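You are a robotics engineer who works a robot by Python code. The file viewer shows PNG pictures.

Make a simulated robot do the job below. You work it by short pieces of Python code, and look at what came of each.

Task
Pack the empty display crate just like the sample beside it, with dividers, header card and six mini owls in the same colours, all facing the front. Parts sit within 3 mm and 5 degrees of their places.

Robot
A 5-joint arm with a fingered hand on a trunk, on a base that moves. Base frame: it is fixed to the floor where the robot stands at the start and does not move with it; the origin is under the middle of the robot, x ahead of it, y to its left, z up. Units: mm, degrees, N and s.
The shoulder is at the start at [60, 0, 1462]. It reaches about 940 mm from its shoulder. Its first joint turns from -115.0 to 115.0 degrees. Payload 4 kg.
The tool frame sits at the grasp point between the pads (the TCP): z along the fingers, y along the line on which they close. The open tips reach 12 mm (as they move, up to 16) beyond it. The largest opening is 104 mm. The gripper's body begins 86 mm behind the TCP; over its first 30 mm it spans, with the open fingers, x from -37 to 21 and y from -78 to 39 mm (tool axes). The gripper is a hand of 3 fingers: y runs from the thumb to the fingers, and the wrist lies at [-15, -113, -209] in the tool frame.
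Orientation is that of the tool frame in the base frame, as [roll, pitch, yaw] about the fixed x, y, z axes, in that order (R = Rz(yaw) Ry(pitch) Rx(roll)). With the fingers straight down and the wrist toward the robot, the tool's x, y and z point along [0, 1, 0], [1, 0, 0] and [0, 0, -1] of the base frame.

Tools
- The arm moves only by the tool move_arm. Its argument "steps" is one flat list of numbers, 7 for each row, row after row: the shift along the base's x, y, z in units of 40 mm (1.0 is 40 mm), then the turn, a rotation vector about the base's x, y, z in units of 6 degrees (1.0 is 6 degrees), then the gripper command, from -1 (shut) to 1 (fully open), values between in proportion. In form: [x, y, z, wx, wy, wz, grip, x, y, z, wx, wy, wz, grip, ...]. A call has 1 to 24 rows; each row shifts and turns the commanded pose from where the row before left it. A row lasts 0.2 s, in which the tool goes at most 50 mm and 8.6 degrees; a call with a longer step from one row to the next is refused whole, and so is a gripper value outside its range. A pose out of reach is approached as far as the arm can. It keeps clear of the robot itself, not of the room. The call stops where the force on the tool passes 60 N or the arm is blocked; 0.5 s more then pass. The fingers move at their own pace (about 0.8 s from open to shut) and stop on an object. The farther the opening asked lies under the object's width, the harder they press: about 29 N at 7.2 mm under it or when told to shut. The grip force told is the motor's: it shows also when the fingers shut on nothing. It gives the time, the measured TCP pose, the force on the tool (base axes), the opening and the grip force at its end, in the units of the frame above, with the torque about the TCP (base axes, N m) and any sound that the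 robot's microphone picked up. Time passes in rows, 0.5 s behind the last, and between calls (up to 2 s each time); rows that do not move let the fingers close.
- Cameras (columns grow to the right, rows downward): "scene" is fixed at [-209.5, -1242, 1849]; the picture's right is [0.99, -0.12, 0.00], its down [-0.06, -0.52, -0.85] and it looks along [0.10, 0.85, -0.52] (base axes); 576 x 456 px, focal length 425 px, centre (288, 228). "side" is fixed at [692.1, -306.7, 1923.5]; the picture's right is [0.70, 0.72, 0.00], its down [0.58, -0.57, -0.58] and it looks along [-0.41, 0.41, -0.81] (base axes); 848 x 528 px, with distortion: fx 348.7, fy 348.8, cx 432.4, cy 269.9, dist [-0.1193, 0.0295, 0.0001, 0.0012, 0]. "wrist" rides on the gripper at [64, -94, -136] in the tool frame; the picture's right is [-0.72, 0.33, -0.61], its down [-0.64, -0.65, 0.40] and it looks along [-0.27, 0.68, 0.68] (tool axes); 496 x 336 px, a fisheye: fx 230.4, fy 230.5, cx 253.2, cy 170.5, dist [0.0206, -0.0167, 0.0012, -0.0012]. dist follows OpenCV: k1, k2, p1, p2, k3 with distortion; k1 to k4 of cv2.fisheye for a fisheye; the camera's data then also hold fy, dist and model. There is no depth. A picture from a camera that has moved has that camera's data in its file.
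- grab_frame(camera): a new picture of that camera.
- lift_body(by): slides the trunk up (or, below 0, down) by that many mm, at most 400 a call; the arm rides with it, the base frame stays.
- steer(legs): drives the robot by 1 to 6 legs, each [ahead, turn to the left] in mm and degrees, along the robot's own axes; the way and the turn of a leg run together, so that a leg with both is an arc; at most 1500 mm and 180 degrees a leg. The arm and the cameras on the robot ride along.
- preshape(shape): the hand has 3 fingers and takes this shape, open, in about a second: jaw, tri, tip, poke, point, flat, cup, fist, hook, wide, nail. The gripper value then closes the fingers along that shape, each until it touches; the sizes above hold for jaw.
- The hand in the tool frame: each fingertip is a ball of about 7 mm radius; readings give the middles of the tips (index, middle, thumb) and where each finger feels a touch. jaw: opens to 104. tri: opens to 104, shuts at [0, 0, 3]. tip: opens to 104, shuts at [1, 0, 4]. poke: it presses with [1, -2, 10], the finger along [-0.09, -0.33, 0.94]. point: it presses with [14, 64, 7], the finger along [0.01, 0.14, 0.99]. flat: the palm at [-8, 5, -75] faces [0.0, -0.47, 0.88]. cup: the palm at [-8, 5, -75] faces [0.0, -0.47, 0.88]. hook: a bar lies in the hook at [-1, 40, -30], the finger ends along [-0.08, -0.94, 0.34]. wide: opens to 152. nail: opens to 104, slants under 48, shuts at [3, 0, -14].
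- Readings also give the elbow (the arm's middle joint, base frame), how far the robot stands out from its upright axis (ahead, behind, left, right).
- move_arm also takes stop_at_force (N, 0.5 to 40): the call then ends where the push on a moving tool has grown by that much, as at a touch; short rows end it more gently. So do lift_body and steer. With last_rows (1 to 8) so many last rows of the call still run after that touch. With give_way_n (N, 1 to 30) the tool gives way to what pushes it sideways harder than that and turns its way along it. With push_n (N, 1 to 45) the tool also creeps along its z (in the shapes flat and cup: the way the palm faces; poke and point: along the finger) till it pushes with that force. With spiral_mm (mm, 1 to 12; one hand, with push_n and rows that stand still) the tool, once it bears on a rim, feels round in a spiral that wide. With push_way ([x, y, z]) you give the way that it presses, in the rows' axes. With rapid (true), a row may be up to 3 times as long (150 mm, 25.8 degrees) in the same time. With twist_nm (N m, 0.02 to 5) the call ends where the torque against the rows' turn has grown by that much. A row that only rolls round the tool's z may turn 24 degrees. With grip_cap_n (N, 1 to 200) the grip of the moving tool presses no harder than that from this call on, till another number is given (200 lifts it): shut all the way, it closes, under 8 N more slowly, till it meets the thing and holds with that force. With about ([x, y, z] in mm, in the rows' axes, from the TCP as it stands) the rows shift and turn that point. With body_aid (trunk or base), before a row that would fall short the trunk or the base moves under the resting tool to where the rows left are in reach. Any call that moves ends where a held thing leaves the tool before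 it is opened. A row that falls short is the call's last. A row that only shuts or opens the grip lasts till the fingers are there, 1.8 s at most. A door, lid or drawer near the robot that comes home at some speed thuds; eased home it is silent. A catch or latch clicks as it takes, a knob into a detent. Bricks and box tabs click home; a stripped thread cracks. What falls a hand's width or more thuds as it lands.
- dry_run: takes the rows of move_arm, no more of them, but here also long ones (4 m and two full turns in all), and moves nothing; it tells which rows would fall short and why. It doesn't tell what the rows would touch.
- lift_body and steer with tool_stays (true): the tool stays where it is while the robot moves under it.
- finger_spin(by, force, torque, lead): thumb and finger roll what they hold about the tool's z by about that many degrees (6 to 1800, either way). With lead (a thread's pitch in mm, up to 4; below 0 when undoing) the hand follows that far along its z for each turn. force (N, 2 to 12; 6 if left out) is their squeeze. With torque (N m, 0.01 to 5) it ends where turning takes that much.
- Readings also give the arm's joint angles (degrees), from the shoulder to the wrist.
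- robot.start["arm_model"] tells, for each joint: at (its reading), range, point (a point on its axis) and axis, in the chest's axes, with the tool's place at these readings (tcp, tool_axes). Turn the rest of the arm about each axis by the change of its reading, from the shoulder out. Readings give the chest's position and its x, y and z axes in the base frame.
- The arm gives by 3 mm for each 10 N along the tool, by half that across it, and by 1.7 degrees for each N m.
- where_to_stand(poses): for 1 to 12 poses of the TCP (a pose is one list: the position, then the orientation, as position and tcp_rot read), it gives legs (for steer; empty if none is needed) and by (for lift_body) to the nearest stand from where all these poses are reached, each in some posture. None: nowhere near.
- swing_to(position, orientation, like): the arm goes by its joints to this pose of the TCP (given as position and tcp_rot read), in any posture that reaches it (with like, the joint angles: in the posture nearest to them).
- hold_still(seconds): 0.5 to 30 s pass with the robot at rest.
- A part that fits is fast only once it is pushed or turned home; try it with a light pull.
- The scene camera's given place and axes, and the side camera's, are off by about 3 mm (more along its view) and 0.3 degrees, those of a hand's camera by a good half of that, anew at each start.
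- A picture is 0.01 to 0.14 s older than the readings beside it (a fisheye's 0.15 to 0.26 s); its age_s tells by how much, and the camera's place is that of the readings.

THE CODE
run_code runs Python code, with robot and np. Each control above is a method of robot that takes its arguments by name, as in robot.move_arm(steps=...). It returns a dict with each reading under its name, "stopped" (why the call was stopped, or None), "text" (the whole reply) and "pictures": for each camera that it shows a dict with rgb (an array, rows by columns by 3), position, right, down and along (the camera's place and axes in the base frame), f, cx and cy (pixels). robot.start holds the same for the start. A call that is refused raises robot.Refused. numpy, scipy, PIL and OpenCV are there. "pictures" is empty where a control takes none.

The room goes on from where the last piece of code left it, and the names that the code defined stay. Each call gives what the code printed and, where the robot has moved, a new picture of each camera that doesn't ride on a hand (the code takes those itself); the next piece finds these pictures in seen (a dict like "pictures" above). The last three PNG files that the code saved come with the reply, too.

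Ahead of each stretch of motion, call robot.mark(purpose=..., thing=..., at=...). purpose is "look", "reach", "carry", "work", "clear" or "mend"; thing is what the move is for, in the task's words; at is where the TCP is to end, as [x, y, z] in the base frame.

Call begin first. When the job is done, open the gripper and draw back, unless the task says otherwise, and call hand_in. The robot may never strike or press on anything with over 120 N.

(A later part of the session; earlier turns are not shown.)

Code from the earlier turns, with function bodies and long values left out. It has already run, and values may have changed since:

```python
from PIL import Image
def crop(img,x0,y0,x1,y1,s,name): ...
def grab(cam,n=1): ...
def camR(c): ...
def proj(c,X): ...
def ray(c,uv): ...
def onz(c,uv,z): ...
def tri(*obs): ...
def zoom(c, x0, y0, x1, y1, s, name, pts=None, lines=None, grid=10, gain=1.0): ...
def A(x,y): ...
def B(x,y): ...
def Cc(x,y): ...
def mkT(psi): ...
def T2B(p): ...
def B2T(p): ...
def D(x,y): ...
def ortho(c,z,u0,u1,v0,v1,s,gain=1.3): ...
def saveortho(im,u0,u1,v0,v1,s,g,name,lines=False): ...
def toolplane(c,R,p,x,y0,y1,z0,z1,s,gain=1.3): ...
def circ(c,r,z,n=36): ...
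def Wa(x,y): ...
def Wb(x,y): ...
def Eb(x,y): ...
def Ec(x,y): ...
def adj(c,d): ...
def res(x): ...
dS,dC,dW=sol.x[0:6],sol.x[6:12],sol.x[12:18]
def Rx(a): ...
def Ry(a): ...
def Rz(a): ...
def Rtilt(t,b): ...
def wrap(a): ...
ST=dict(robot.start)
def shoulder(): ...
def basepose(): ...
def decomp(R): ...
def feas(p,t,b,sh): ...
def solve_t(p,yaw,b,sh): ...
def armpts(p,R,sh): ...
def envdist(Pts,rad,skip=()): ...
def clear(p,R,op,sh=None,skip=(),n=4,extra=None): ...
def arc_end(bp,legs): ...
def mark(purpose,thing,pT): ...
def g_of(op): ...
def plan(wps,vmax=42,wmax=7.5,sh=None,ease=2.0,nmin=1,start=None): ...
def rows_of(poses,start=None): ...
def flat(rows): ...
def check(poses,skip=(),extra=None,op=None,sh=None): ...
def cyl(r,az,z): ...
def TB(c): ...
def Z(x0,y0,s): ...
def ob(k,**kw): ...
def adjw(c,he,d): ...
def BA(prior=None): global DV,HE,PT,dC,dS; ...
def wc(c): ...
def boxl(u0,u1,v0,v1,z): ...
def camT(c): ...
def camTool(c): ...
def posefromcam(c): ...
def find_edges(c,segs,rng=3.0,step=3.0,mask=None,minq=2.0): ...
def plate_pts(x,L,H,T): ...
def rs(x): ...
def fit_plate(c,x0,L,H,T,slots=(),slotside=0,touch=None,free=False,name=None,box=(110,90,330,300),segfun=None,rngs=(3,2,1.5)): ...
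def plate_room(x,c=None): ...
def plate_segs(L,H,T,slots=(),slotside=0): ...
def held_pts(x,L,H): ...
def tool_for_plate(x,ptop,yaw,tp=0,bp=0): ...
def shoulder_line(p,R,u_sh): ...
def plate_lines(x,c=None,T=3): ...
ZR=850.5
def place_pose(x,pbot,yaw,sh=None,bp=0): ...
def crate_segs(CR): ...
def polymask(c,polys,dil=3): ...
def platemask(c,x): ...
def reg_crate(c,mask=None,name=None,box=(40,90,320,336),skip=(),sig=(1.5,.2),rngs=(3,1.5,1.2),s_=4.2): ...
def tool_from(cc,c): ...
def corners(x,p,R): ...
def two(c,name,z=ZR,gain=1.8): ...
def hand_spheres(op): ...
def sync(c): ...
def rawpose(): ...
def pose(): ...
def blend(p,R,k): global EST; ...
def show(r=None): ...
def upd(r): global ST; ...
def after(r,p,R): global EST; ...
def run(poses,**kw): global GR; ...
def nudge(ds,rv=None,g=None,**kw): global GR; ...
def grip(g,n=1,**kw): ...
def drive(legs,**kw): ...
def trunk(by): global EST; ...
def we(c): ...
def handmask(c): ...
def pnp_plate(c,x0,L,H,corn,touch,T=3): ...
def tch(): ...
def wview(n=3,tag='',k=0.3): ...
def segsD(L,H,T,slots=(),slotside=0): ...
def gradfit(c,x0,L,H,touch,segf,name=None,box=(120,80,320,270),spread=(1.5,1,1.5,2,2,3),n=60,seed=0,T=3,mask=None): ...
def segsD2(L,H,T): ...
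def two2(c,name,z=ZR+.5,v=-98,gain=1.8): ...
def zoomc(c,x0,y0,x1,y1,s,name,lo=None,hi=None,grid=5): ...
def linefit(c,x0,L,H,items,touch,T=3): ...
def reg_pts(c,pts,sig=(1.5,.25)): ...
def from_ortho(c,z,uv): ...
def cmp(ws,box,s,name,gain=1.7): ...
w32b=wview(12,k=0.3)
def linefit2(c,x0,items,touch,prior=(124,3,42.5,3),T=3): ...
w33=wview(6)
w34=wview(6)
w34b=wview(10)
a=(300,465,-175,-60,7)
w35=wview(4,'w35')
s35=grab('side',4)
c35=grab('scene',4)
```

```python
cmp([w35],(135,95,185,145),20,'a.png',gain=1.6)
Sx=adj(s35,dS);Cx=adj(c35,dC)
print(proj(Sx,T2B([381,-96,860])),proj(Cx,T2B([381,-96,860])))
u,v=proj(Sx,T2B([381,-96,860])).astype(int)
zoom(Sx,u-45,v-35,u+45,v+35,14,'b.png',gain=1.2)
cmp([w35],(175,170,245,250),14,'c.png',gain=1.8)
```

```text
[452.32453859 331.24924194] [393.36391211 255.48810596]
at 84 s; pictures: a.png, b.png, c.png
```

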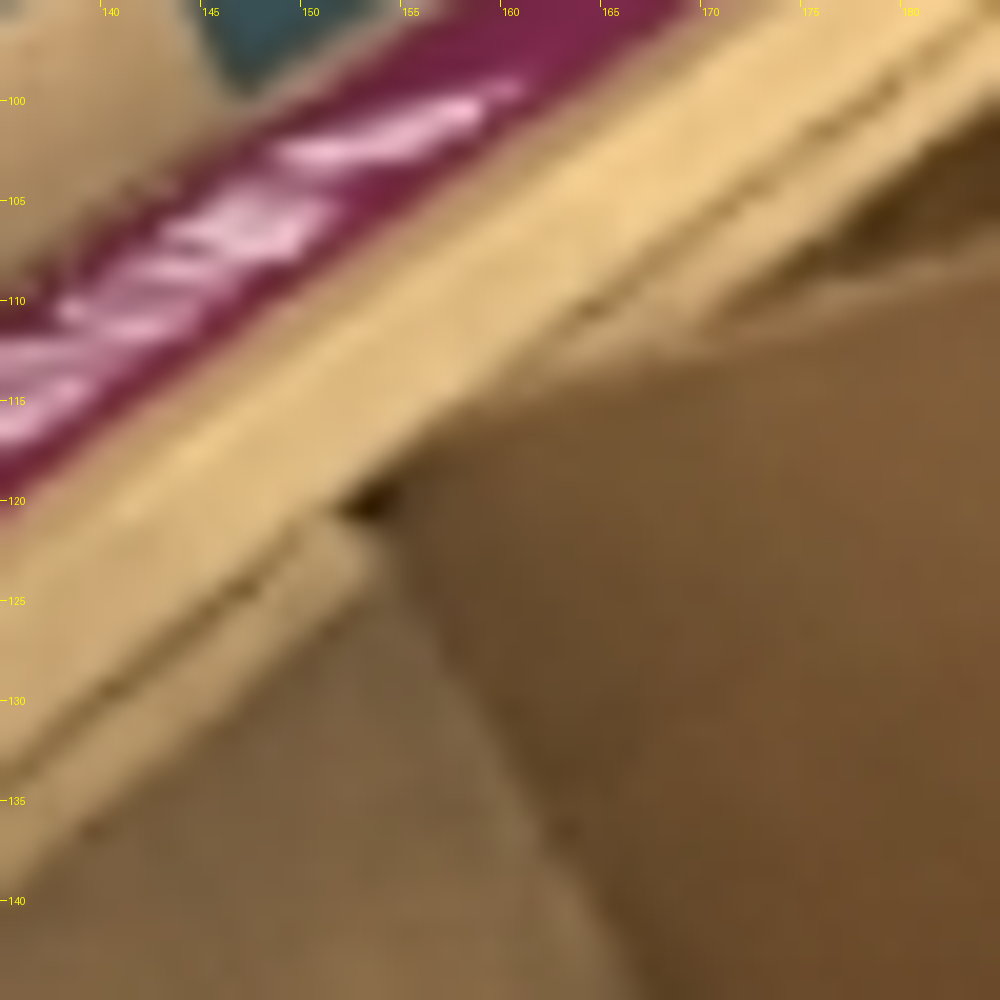

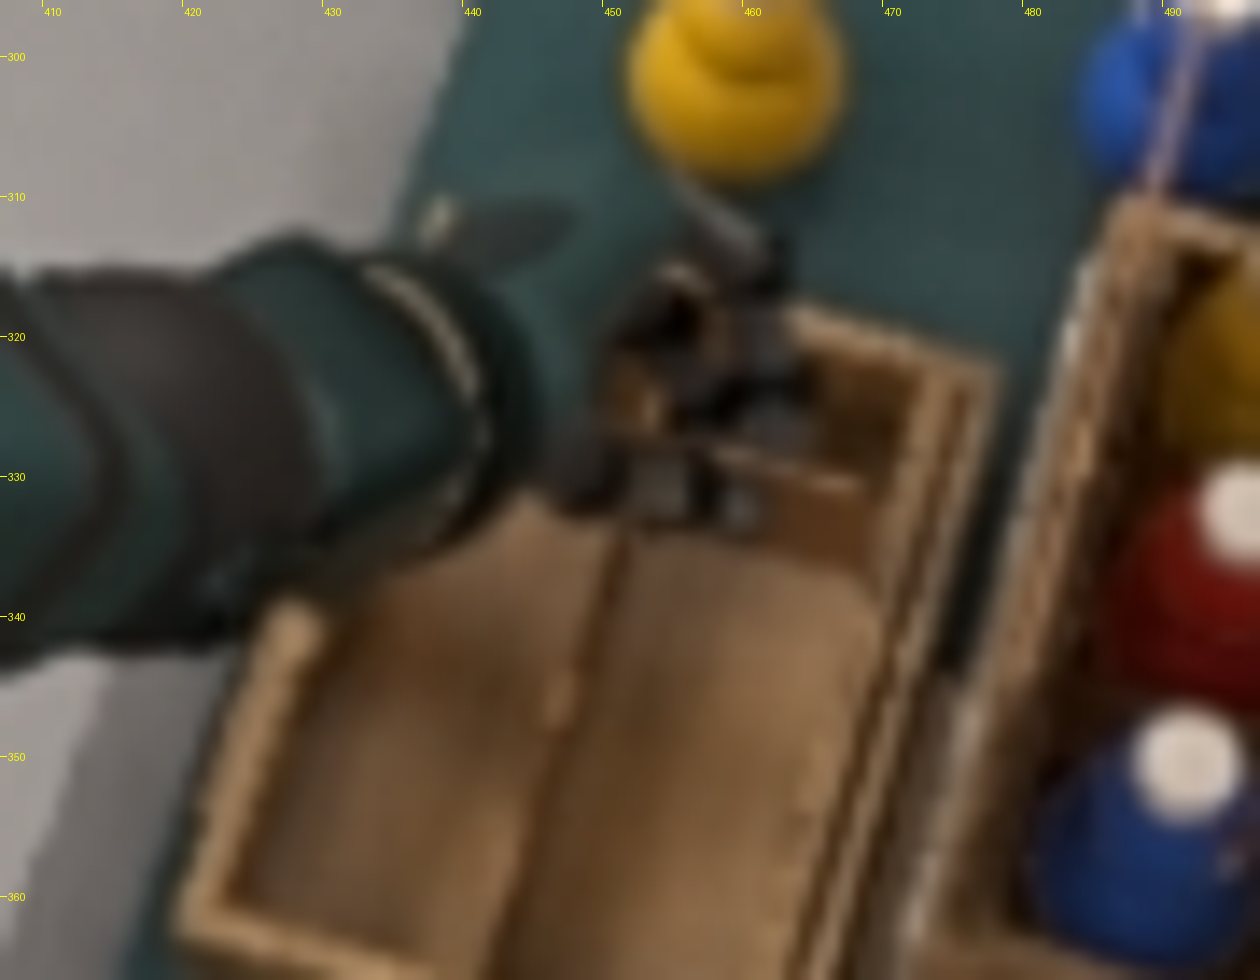

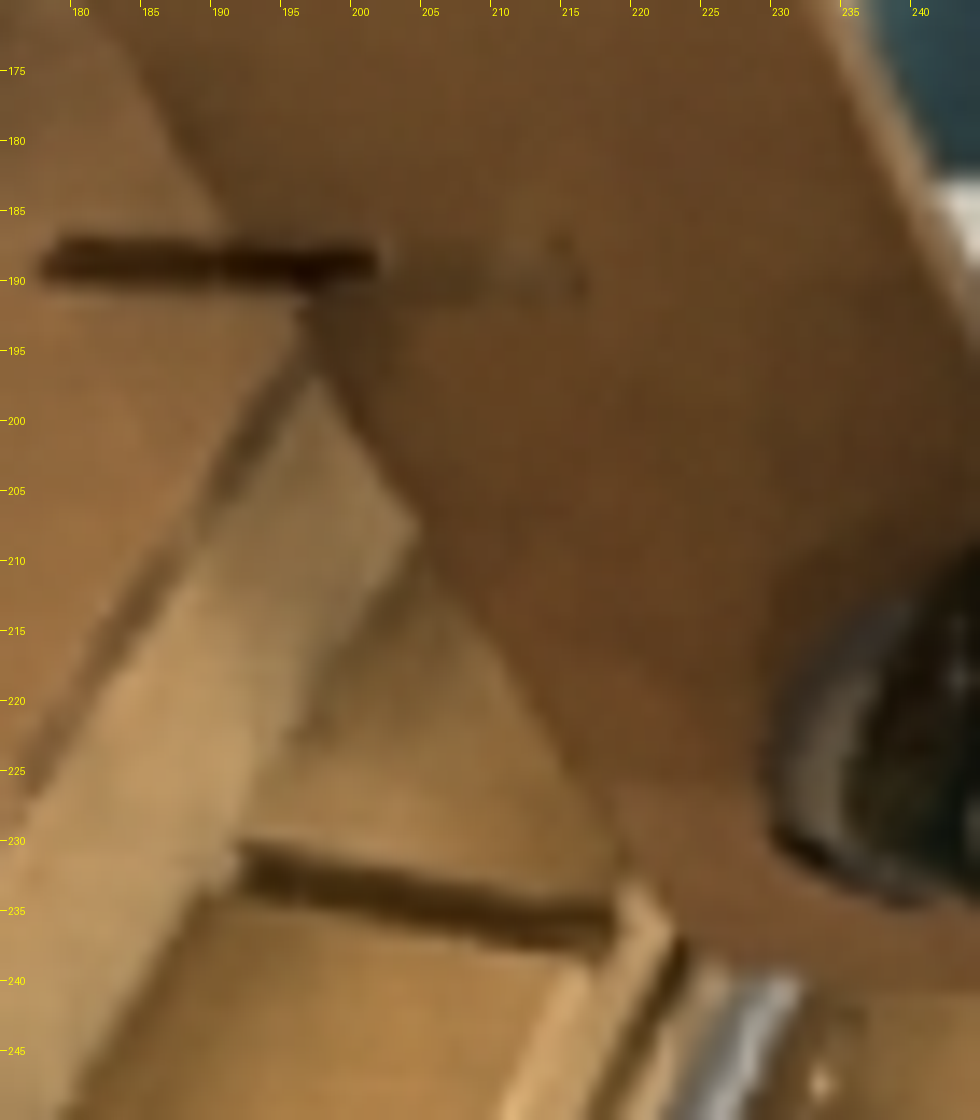

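```python
mark('carry','short divider',[409,-98.5,849])
r=nudge([[0.6,0,-3],[0.6,0,-3],[0,0,0],[0,0,0]],rv=[(-0.4,0),(-0.4,0),(0,0),(0,0)],stop_at_force=4)
w36=wview(4,'w36');show()
cmp([w35,w36],(135,95,215,135),14,'a.png',gain=1.6)
cmp([w35,w36],(175,175,255,250),8,'c.png',gain=1.8)
```

```text
t 85.3 p [404.7 -97.7 882.3] est [404.5 -98.2 883.8] ytb [91.39 32.9   0.76] F [1.6 0.1 1.2] w 0.0 gf 19.7 stop None
   [[3.7, 6.1, 4.3], [-10.3, 7.5, 3.3], [-2.7, -6.3, 3.3]] [[3.1, 2.1, 2.6], [-10.7, 2.1, 2.7], [-2.2, -1.5, 3.0]] ['mean force: [1.18, 0.64, 0.91]']
t 85.3 p [404.7 -97.7 882.3] est [405.1 -98.4 883.7] ytb [91.39 32.9   0.76] F [1.6 0.1 1.2] w 0.0 gf 19.7 stop None
at 85 s; pictures: scene, side, a.png, c.png
```

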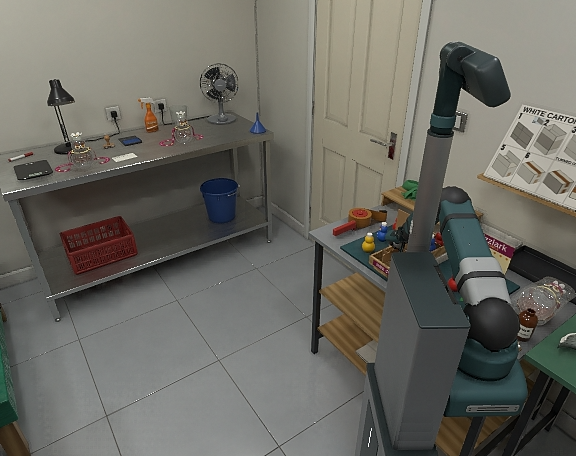

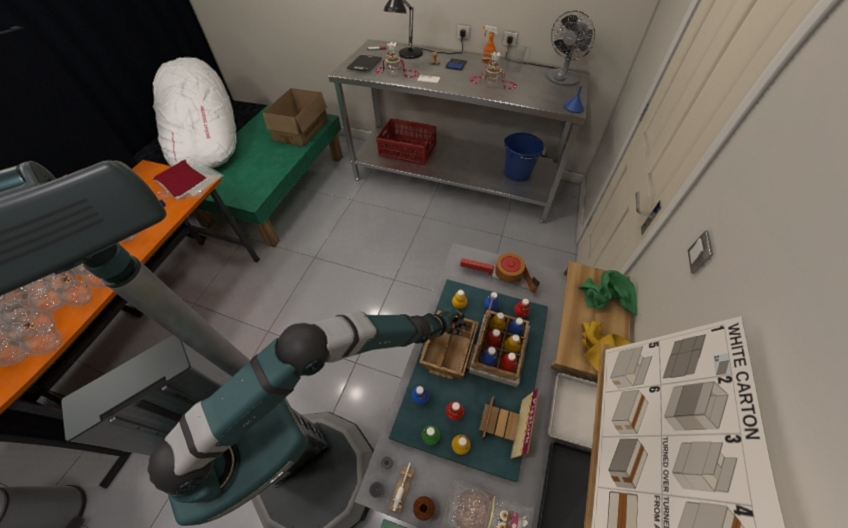

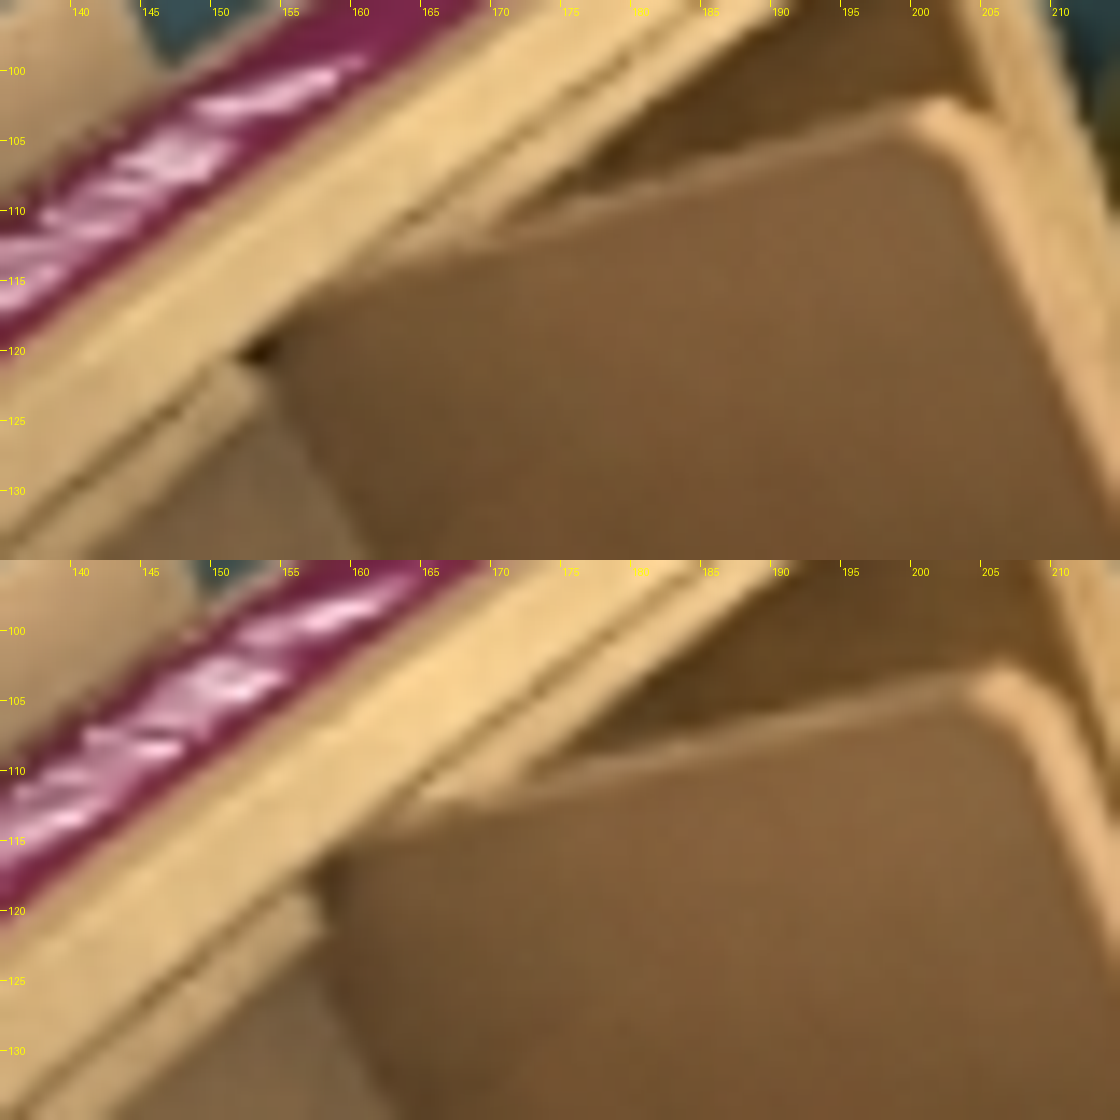

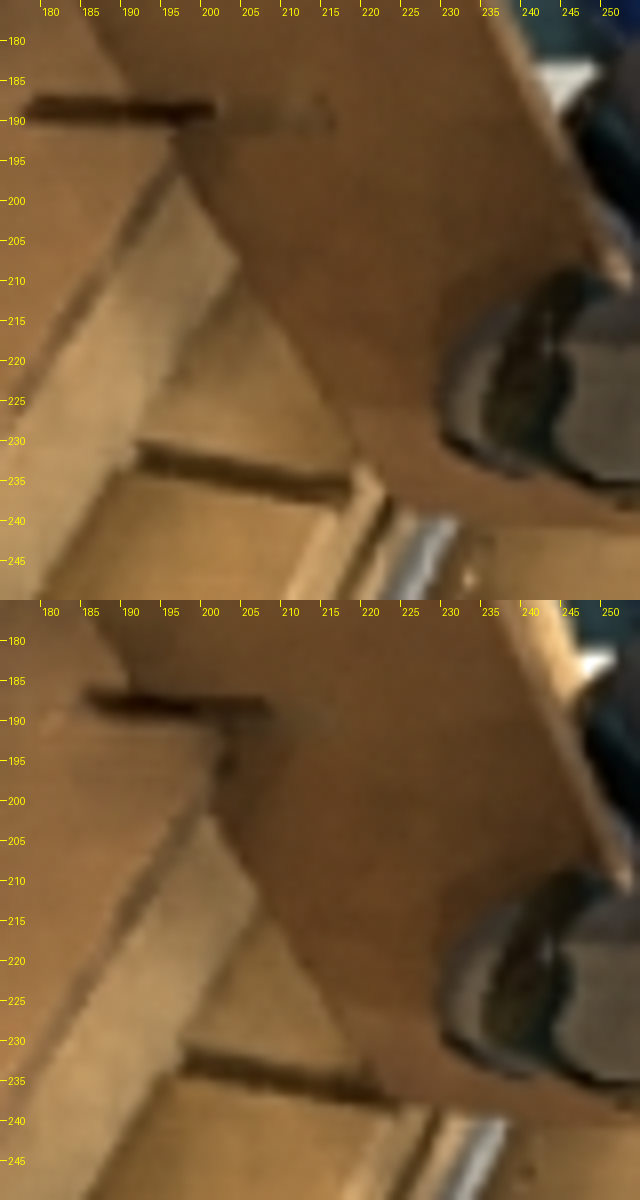

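```python
r=nudge([[1.4,0,-0.8],[0.8,0,-2.2],[0,0,0],[0,0,0]],rv=[(-0.3,0),(-0.5,0),(0,0),(0,0)],stop_at_force=4)
w37=wview(4,'w37');show()
cmp([w36,w37],(135,95,215,135),14,'a.png',gain=1.6)
cmp([w36,w37],(175,175,255,250),8,'c.png',gain=1.8)
```

```text
t 86.3 p [405.  -98.6 881.9] est [406.7 -98.4 881. ] ytb [90.67 32.    0.59] F [ 0.7 -0.2  3.3] w 0.0 gf 19.9 stop None
   [[3.7, 6.1, 4.3], [-10.3, 7.5, 3.3], [-2.7, -6.3, 3.3]] [[3.5, 2.0, 2.1], [-11.3, 2.1, 3.4], [-2.4, -0.8, 2.4]] ['mean force: [-0.24, -0.55, 2.85]']
t 86.3 p [405.  -98.6 881.9] est [406.5 -98.2 881.2] ytb [90.67 32.    0.59] F [ 0.7 -0.2  3.3] w 0.0 gf 19.9 stop None
at 86 s; pictures: scene, side, a.png, c.png
```

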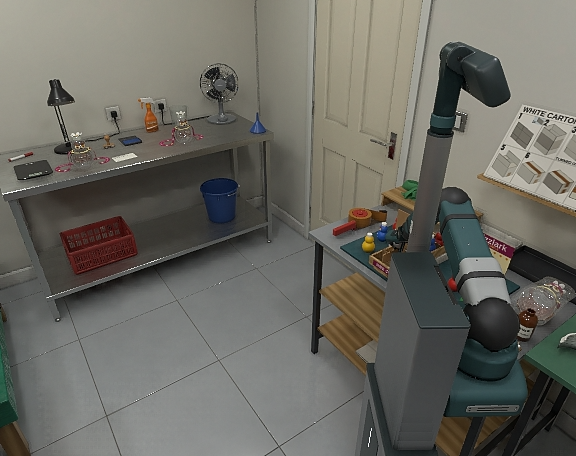

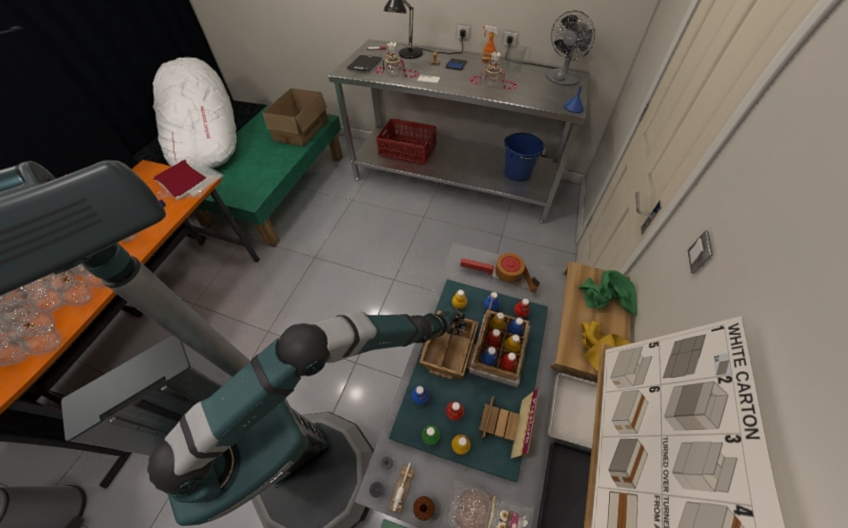

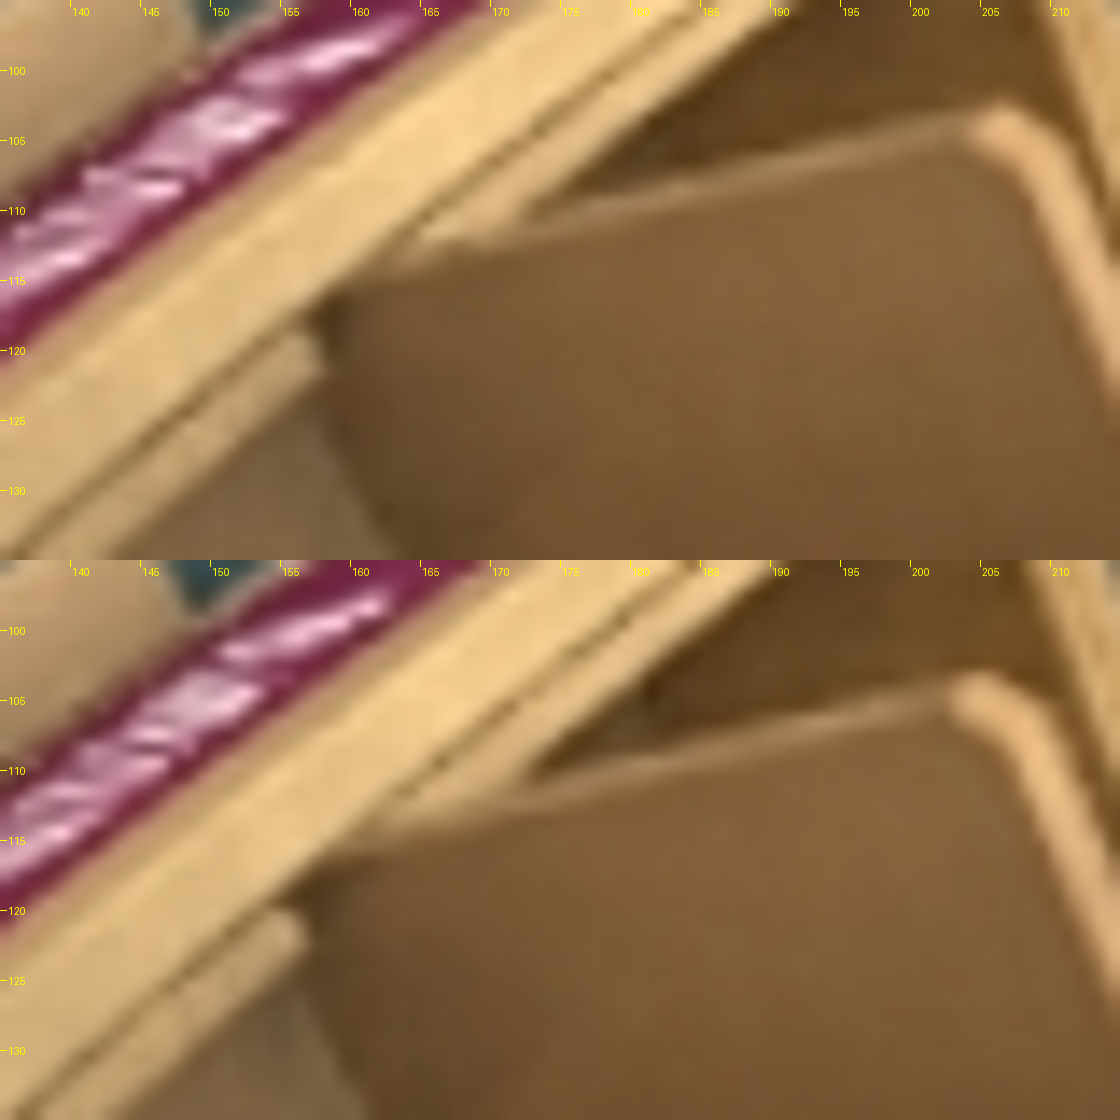

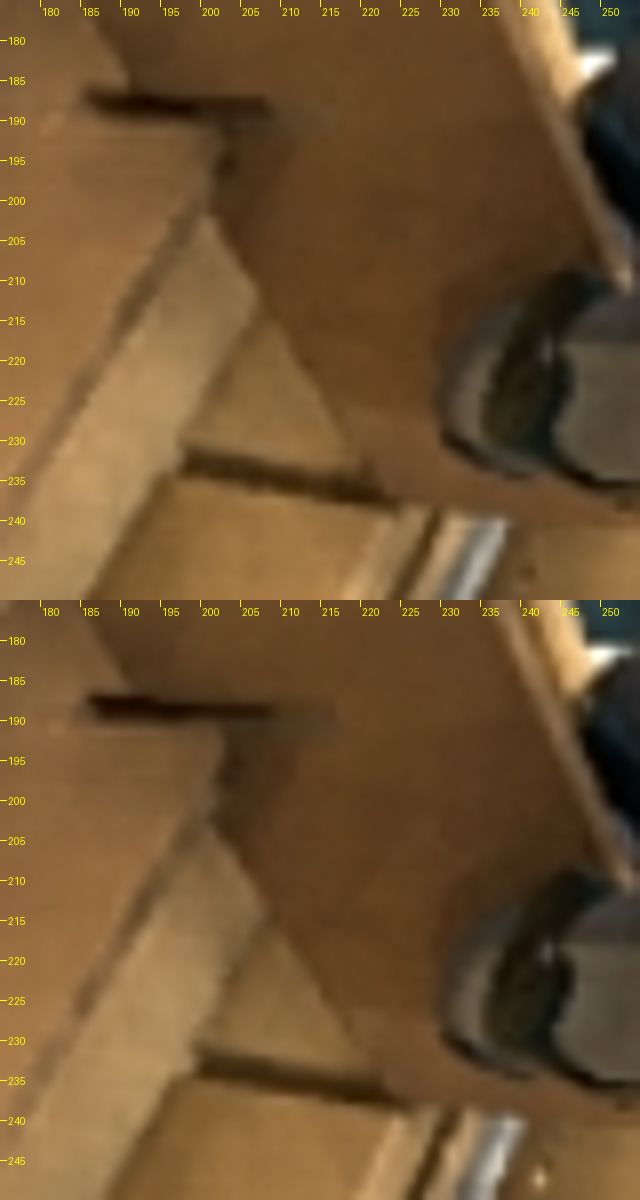

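```python
w37b=grab('wrist',12);w37b['pose']=pose()
cmp([w37b],(210,220,245,250),32,'a.png',gain=1.9)
s37=adj(grab('side',12),dS)
u,v=proj(s37,T2B([440,-96,860])).astype(int)
zoom(s37,u-16,v-14,u+14,v+14,36,'b.png',gain=1.4,grid=5)
L_=[[T2B([441.7,-36,ZR]),T2B([441.7,-94.05,ZR]),T2B([444.8,-94.05,ZR]),T2B([444.8,-98.55,ZR]),T2B([441.7,-98.55,ZR]),T2B([441.7,-156.75,ZR]),T2B([444.8,-156.75,ZR]),T2B([444.8,-161.25,ZR]),T2B([441.7,-161.25,ZR])],
[T2B([441.7,-94.05,ZR]),T2B([441.7,-94.05,817.5])],[T2B([441.7,-98.55,ZR]),T2B([441.7,-98.55,817.5])]]
d=we(w37b);d['rgb']=np.clip(w37b['f32']*1.9,0,255).astype(np.uint8)
zoom(d,190,215,245,295,13,'c.png',lines=L_,grid=5)
```

```text
at 86 s; pictures: a.png, b.png, c.png
```

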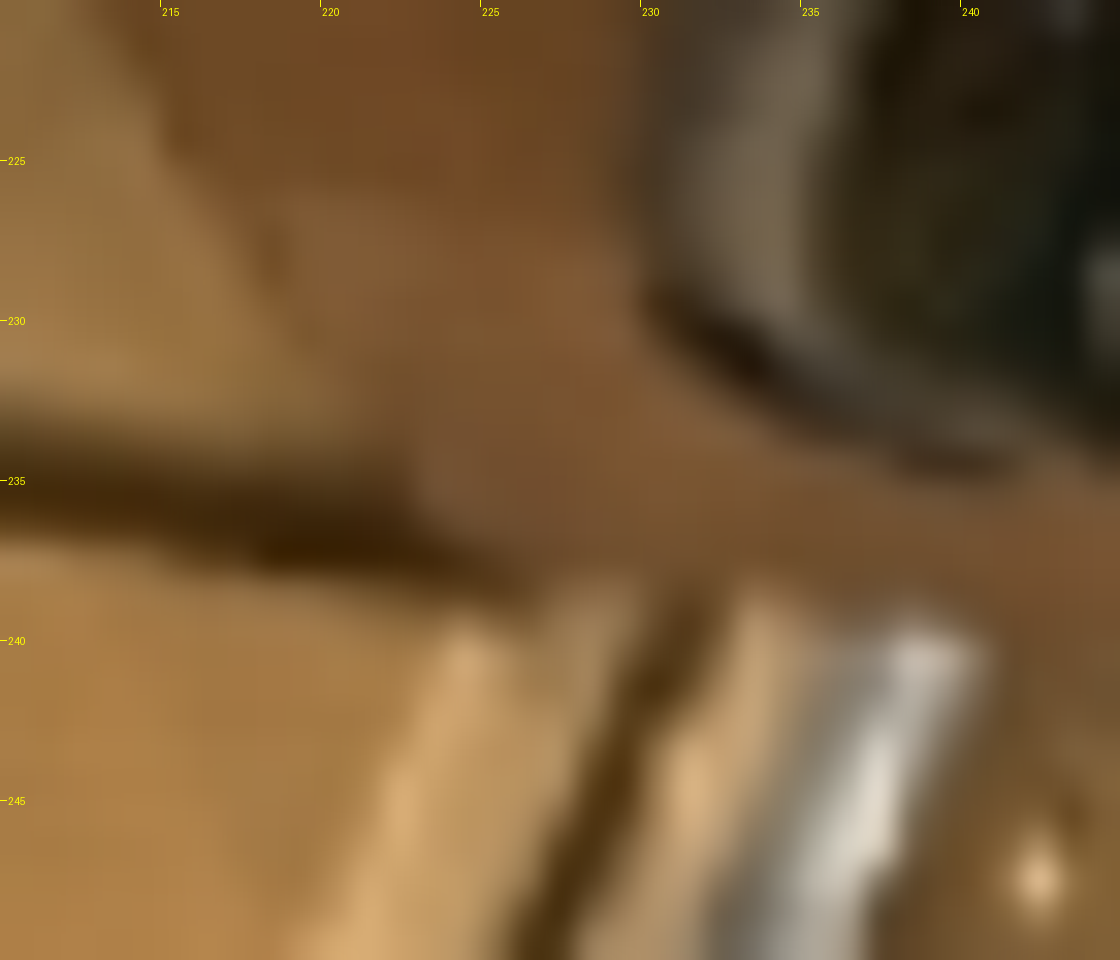

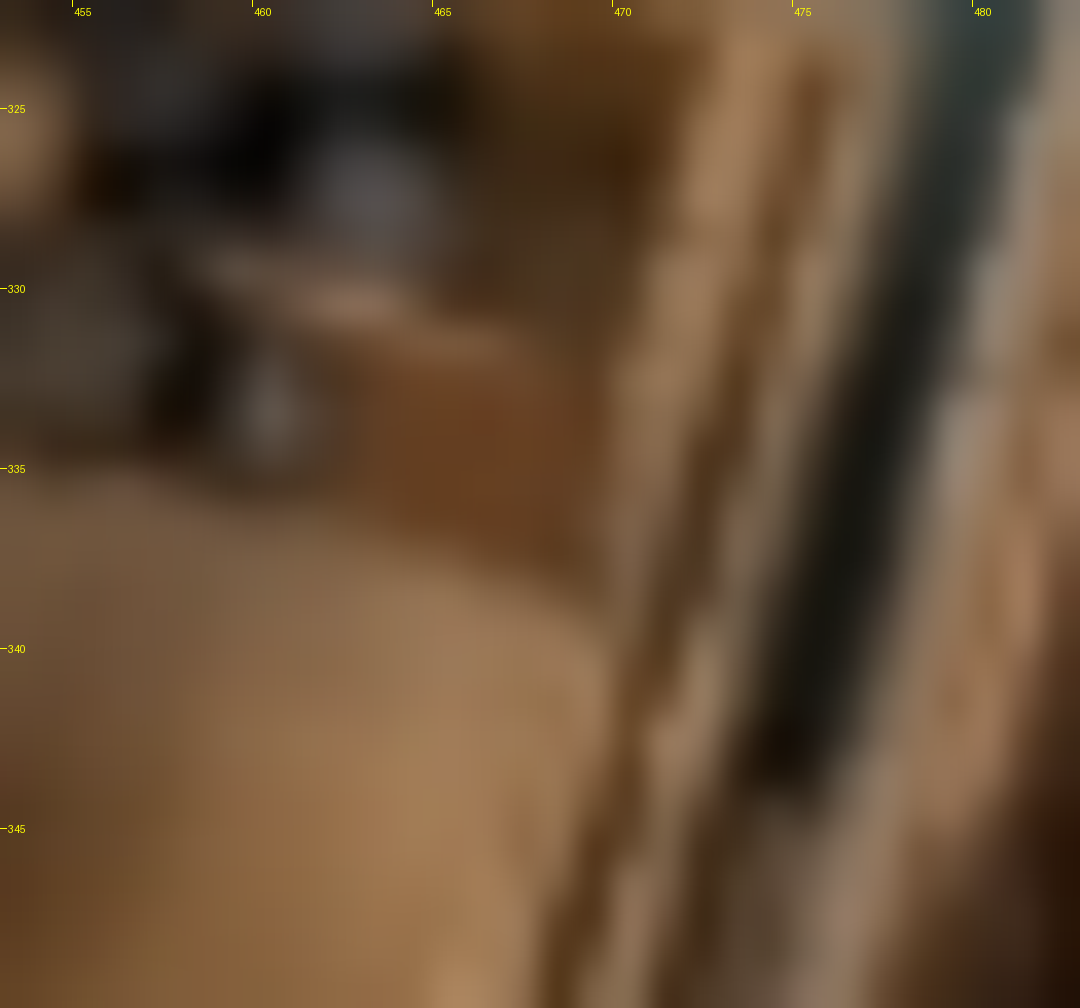

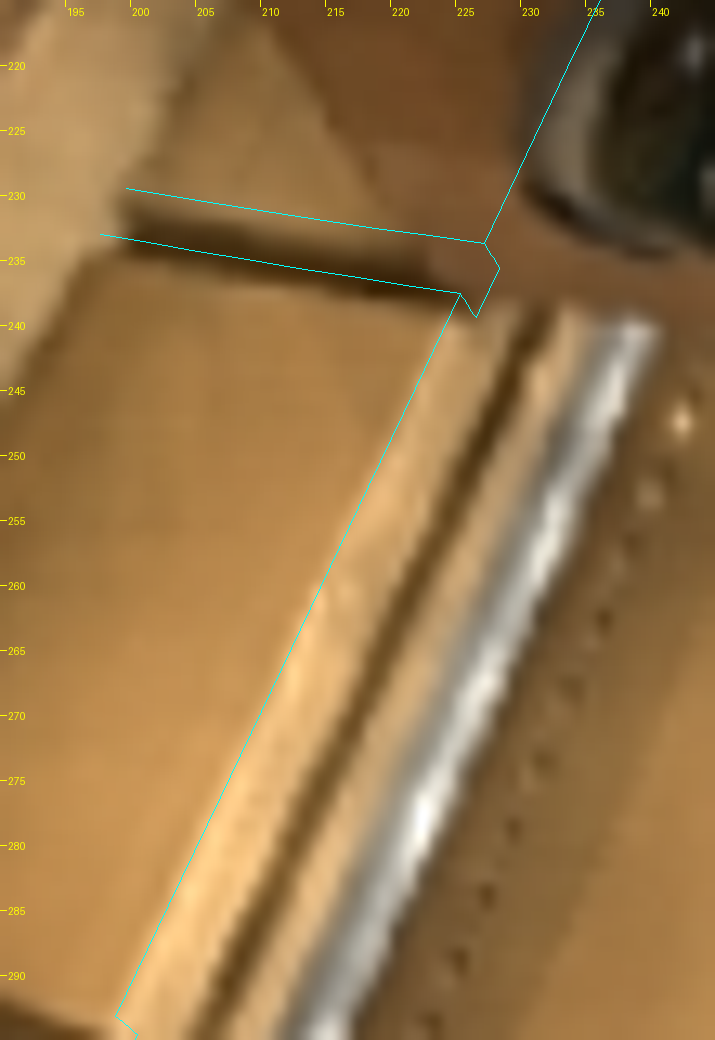

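```python
r=nudge([[0,-1.0,0.3],[0,-1.0,0],[0,0,-1],[0,0,0],[0,0,0]],stop_at_force=5)
w38=wview(8,'w38');show()
cmp([w37,w38],(135,95,215,135),14,'a.png',gain=1.6)
cmp([w37,w38],(180,215,250,250),16,'c.png',gain=1.8)
```

```text
t 87.5 p [ 405.6 -100.1  882. ] est [ 406.3 -100.2  880.9] ytb [90.48 32.    0.76] F [-0.6  1.2  4. ] w 0.0 gf 19.9 stop None
   [[3.7, 6.1, 4.3], [-10.3, 7.5, 3.3], [-0.6, -6.2, 3.0]] [[2.8, 2.4, 4.0], [-11.4, 2.5, 2.7], [-2.5, -0.9, 2.7]] ['mean force: [0.26, 0.76, 3.74]']
t 87.5 p [ 405.6 -100.1  882. ] est [406.1 -99.8 880.9] ytb [90.48 32.    0.76] F [-0.6  1.2  4. ] w 0.0 gf 19.9 stop None
at 88 s; pictures: scene, side, a.png, c.png
```

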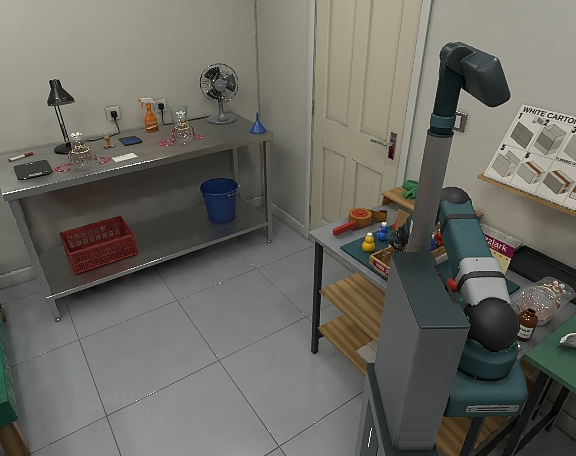

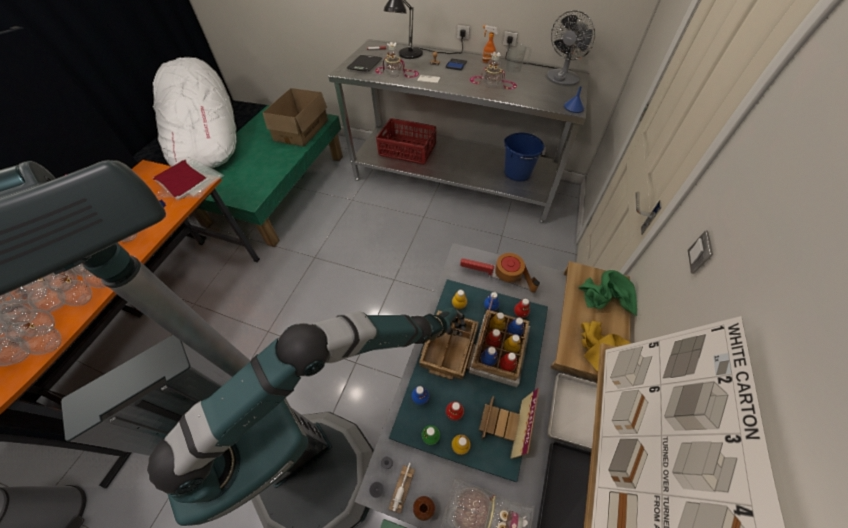

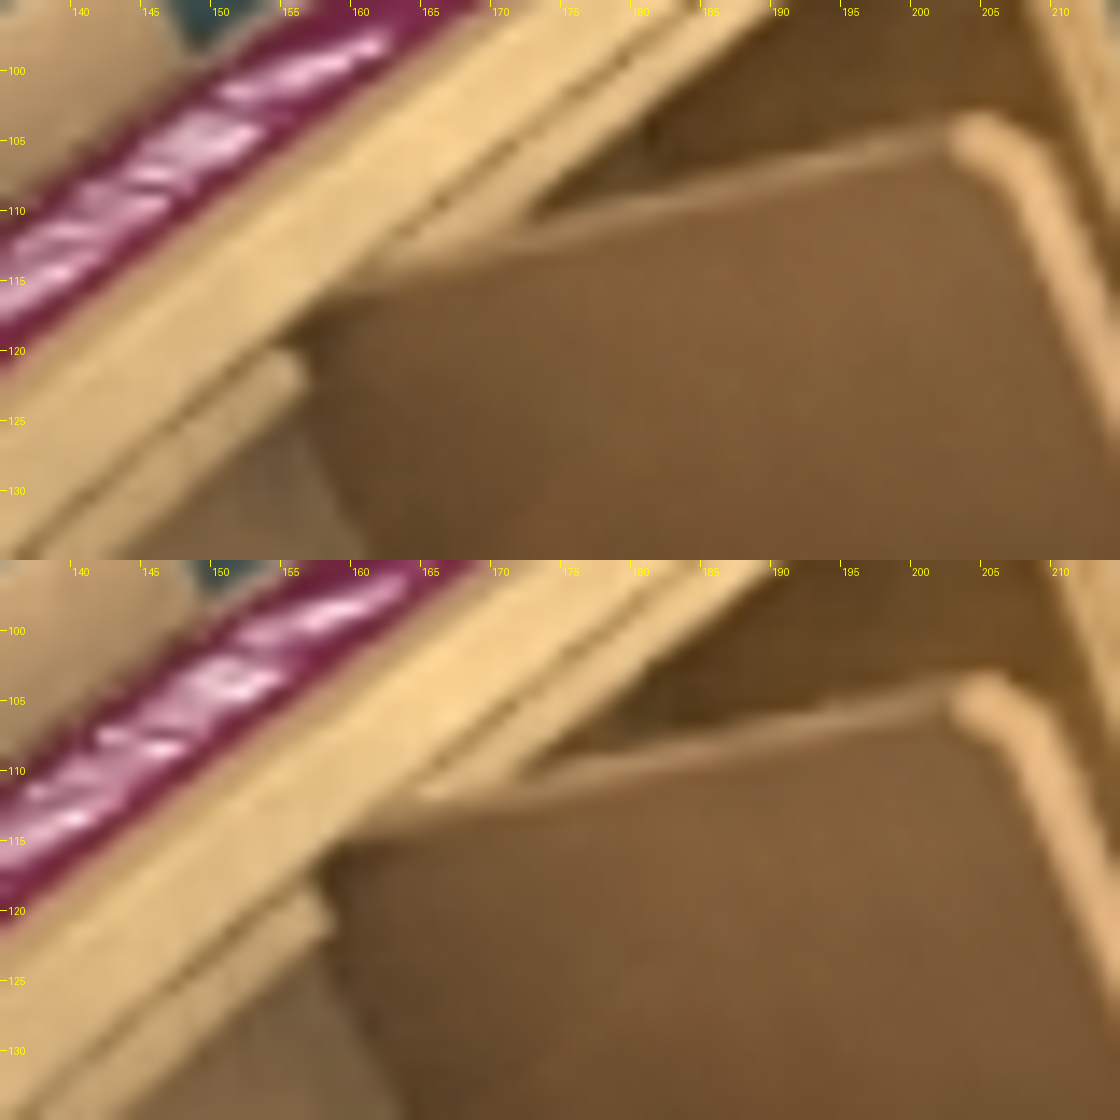

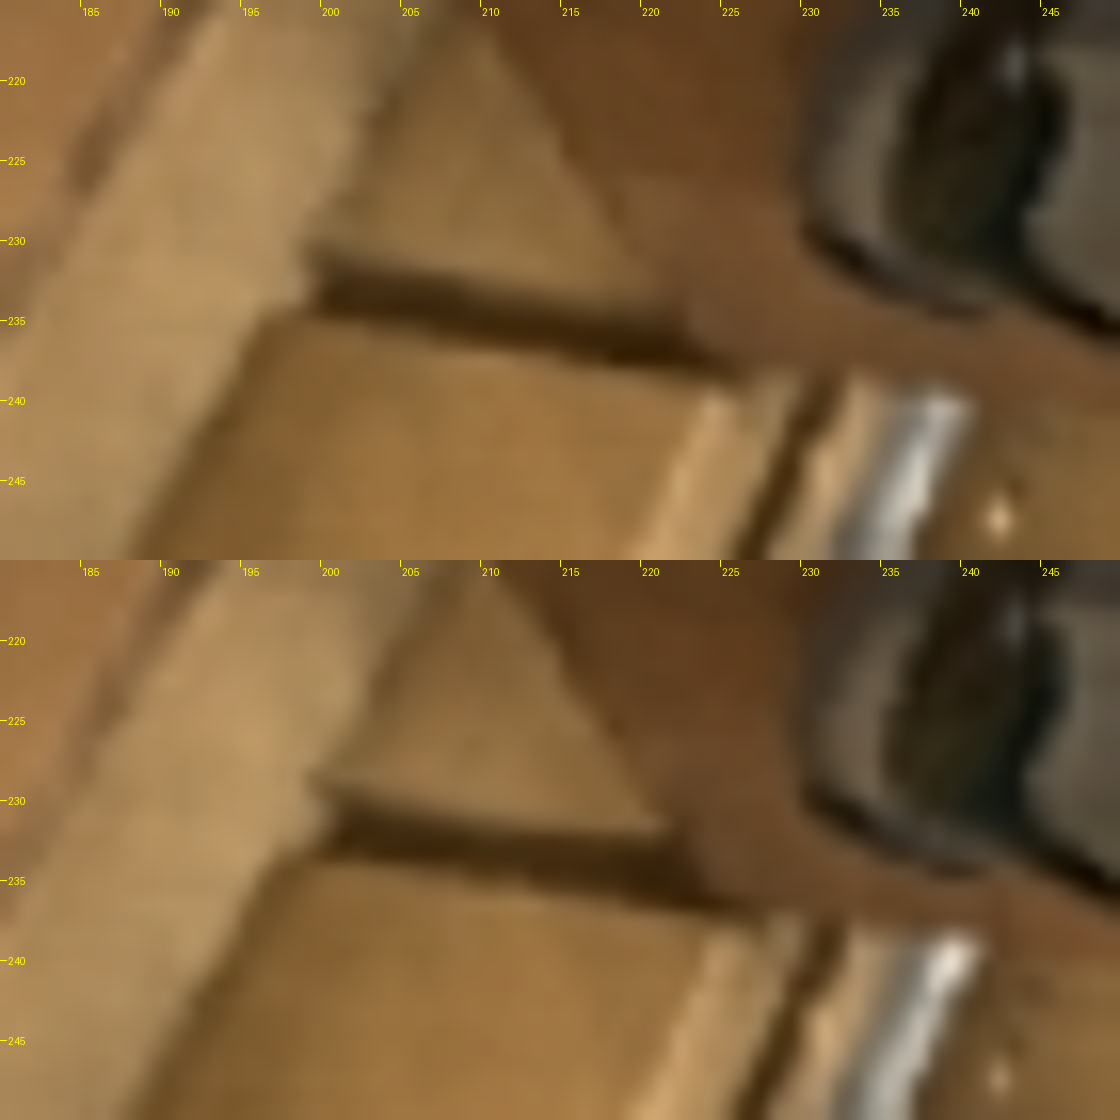

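```python
print({k:ST[k] for k in ST if 'torque' in k})
r=nudge([[0.3,0,1.7],[0.3,0,1.6],[0,0,0],[0,0,0]])
w39=wview(8,'w39');show()
cmp([w38,w39],(135,95,215,135),14,'a.png',gain=1.6)
cmp([w38,w39],(180,215,250,250),16,'c.png',gain=1.8)
```

```text
{'torque': [0.02, 0.03, 0.03]}
t 88.4 p [ 406.4 -102.1  883.2] est [ 406.6 -100.4  884. ] ytb [90.52 32.    0.51] F [-0.4  0.2 -0.8] w 0.0 gf 20.1 stop None
   [[3.7, 6.1, 4.3], [-10.3, 7.5, 3.3], [-0.6, -6.2, 3.0]] [[3.2, 1.8, 3.8], [-10.5, 2.4, 2.8], [-0.8, -1.0, 3.1]] ['mean force: [-0.1, -0.04, 0.45]']
t 88.4 p [ 406.4 -102.1  883.2] est [ 406.7 -100.5  883.9] ytb [90.52 32.    0.51] F [-0.4  0.2 -0.8] w 0.0 gf 20.1 stop None
at 88 s; pictures: scene, side, a.png, c.png
```

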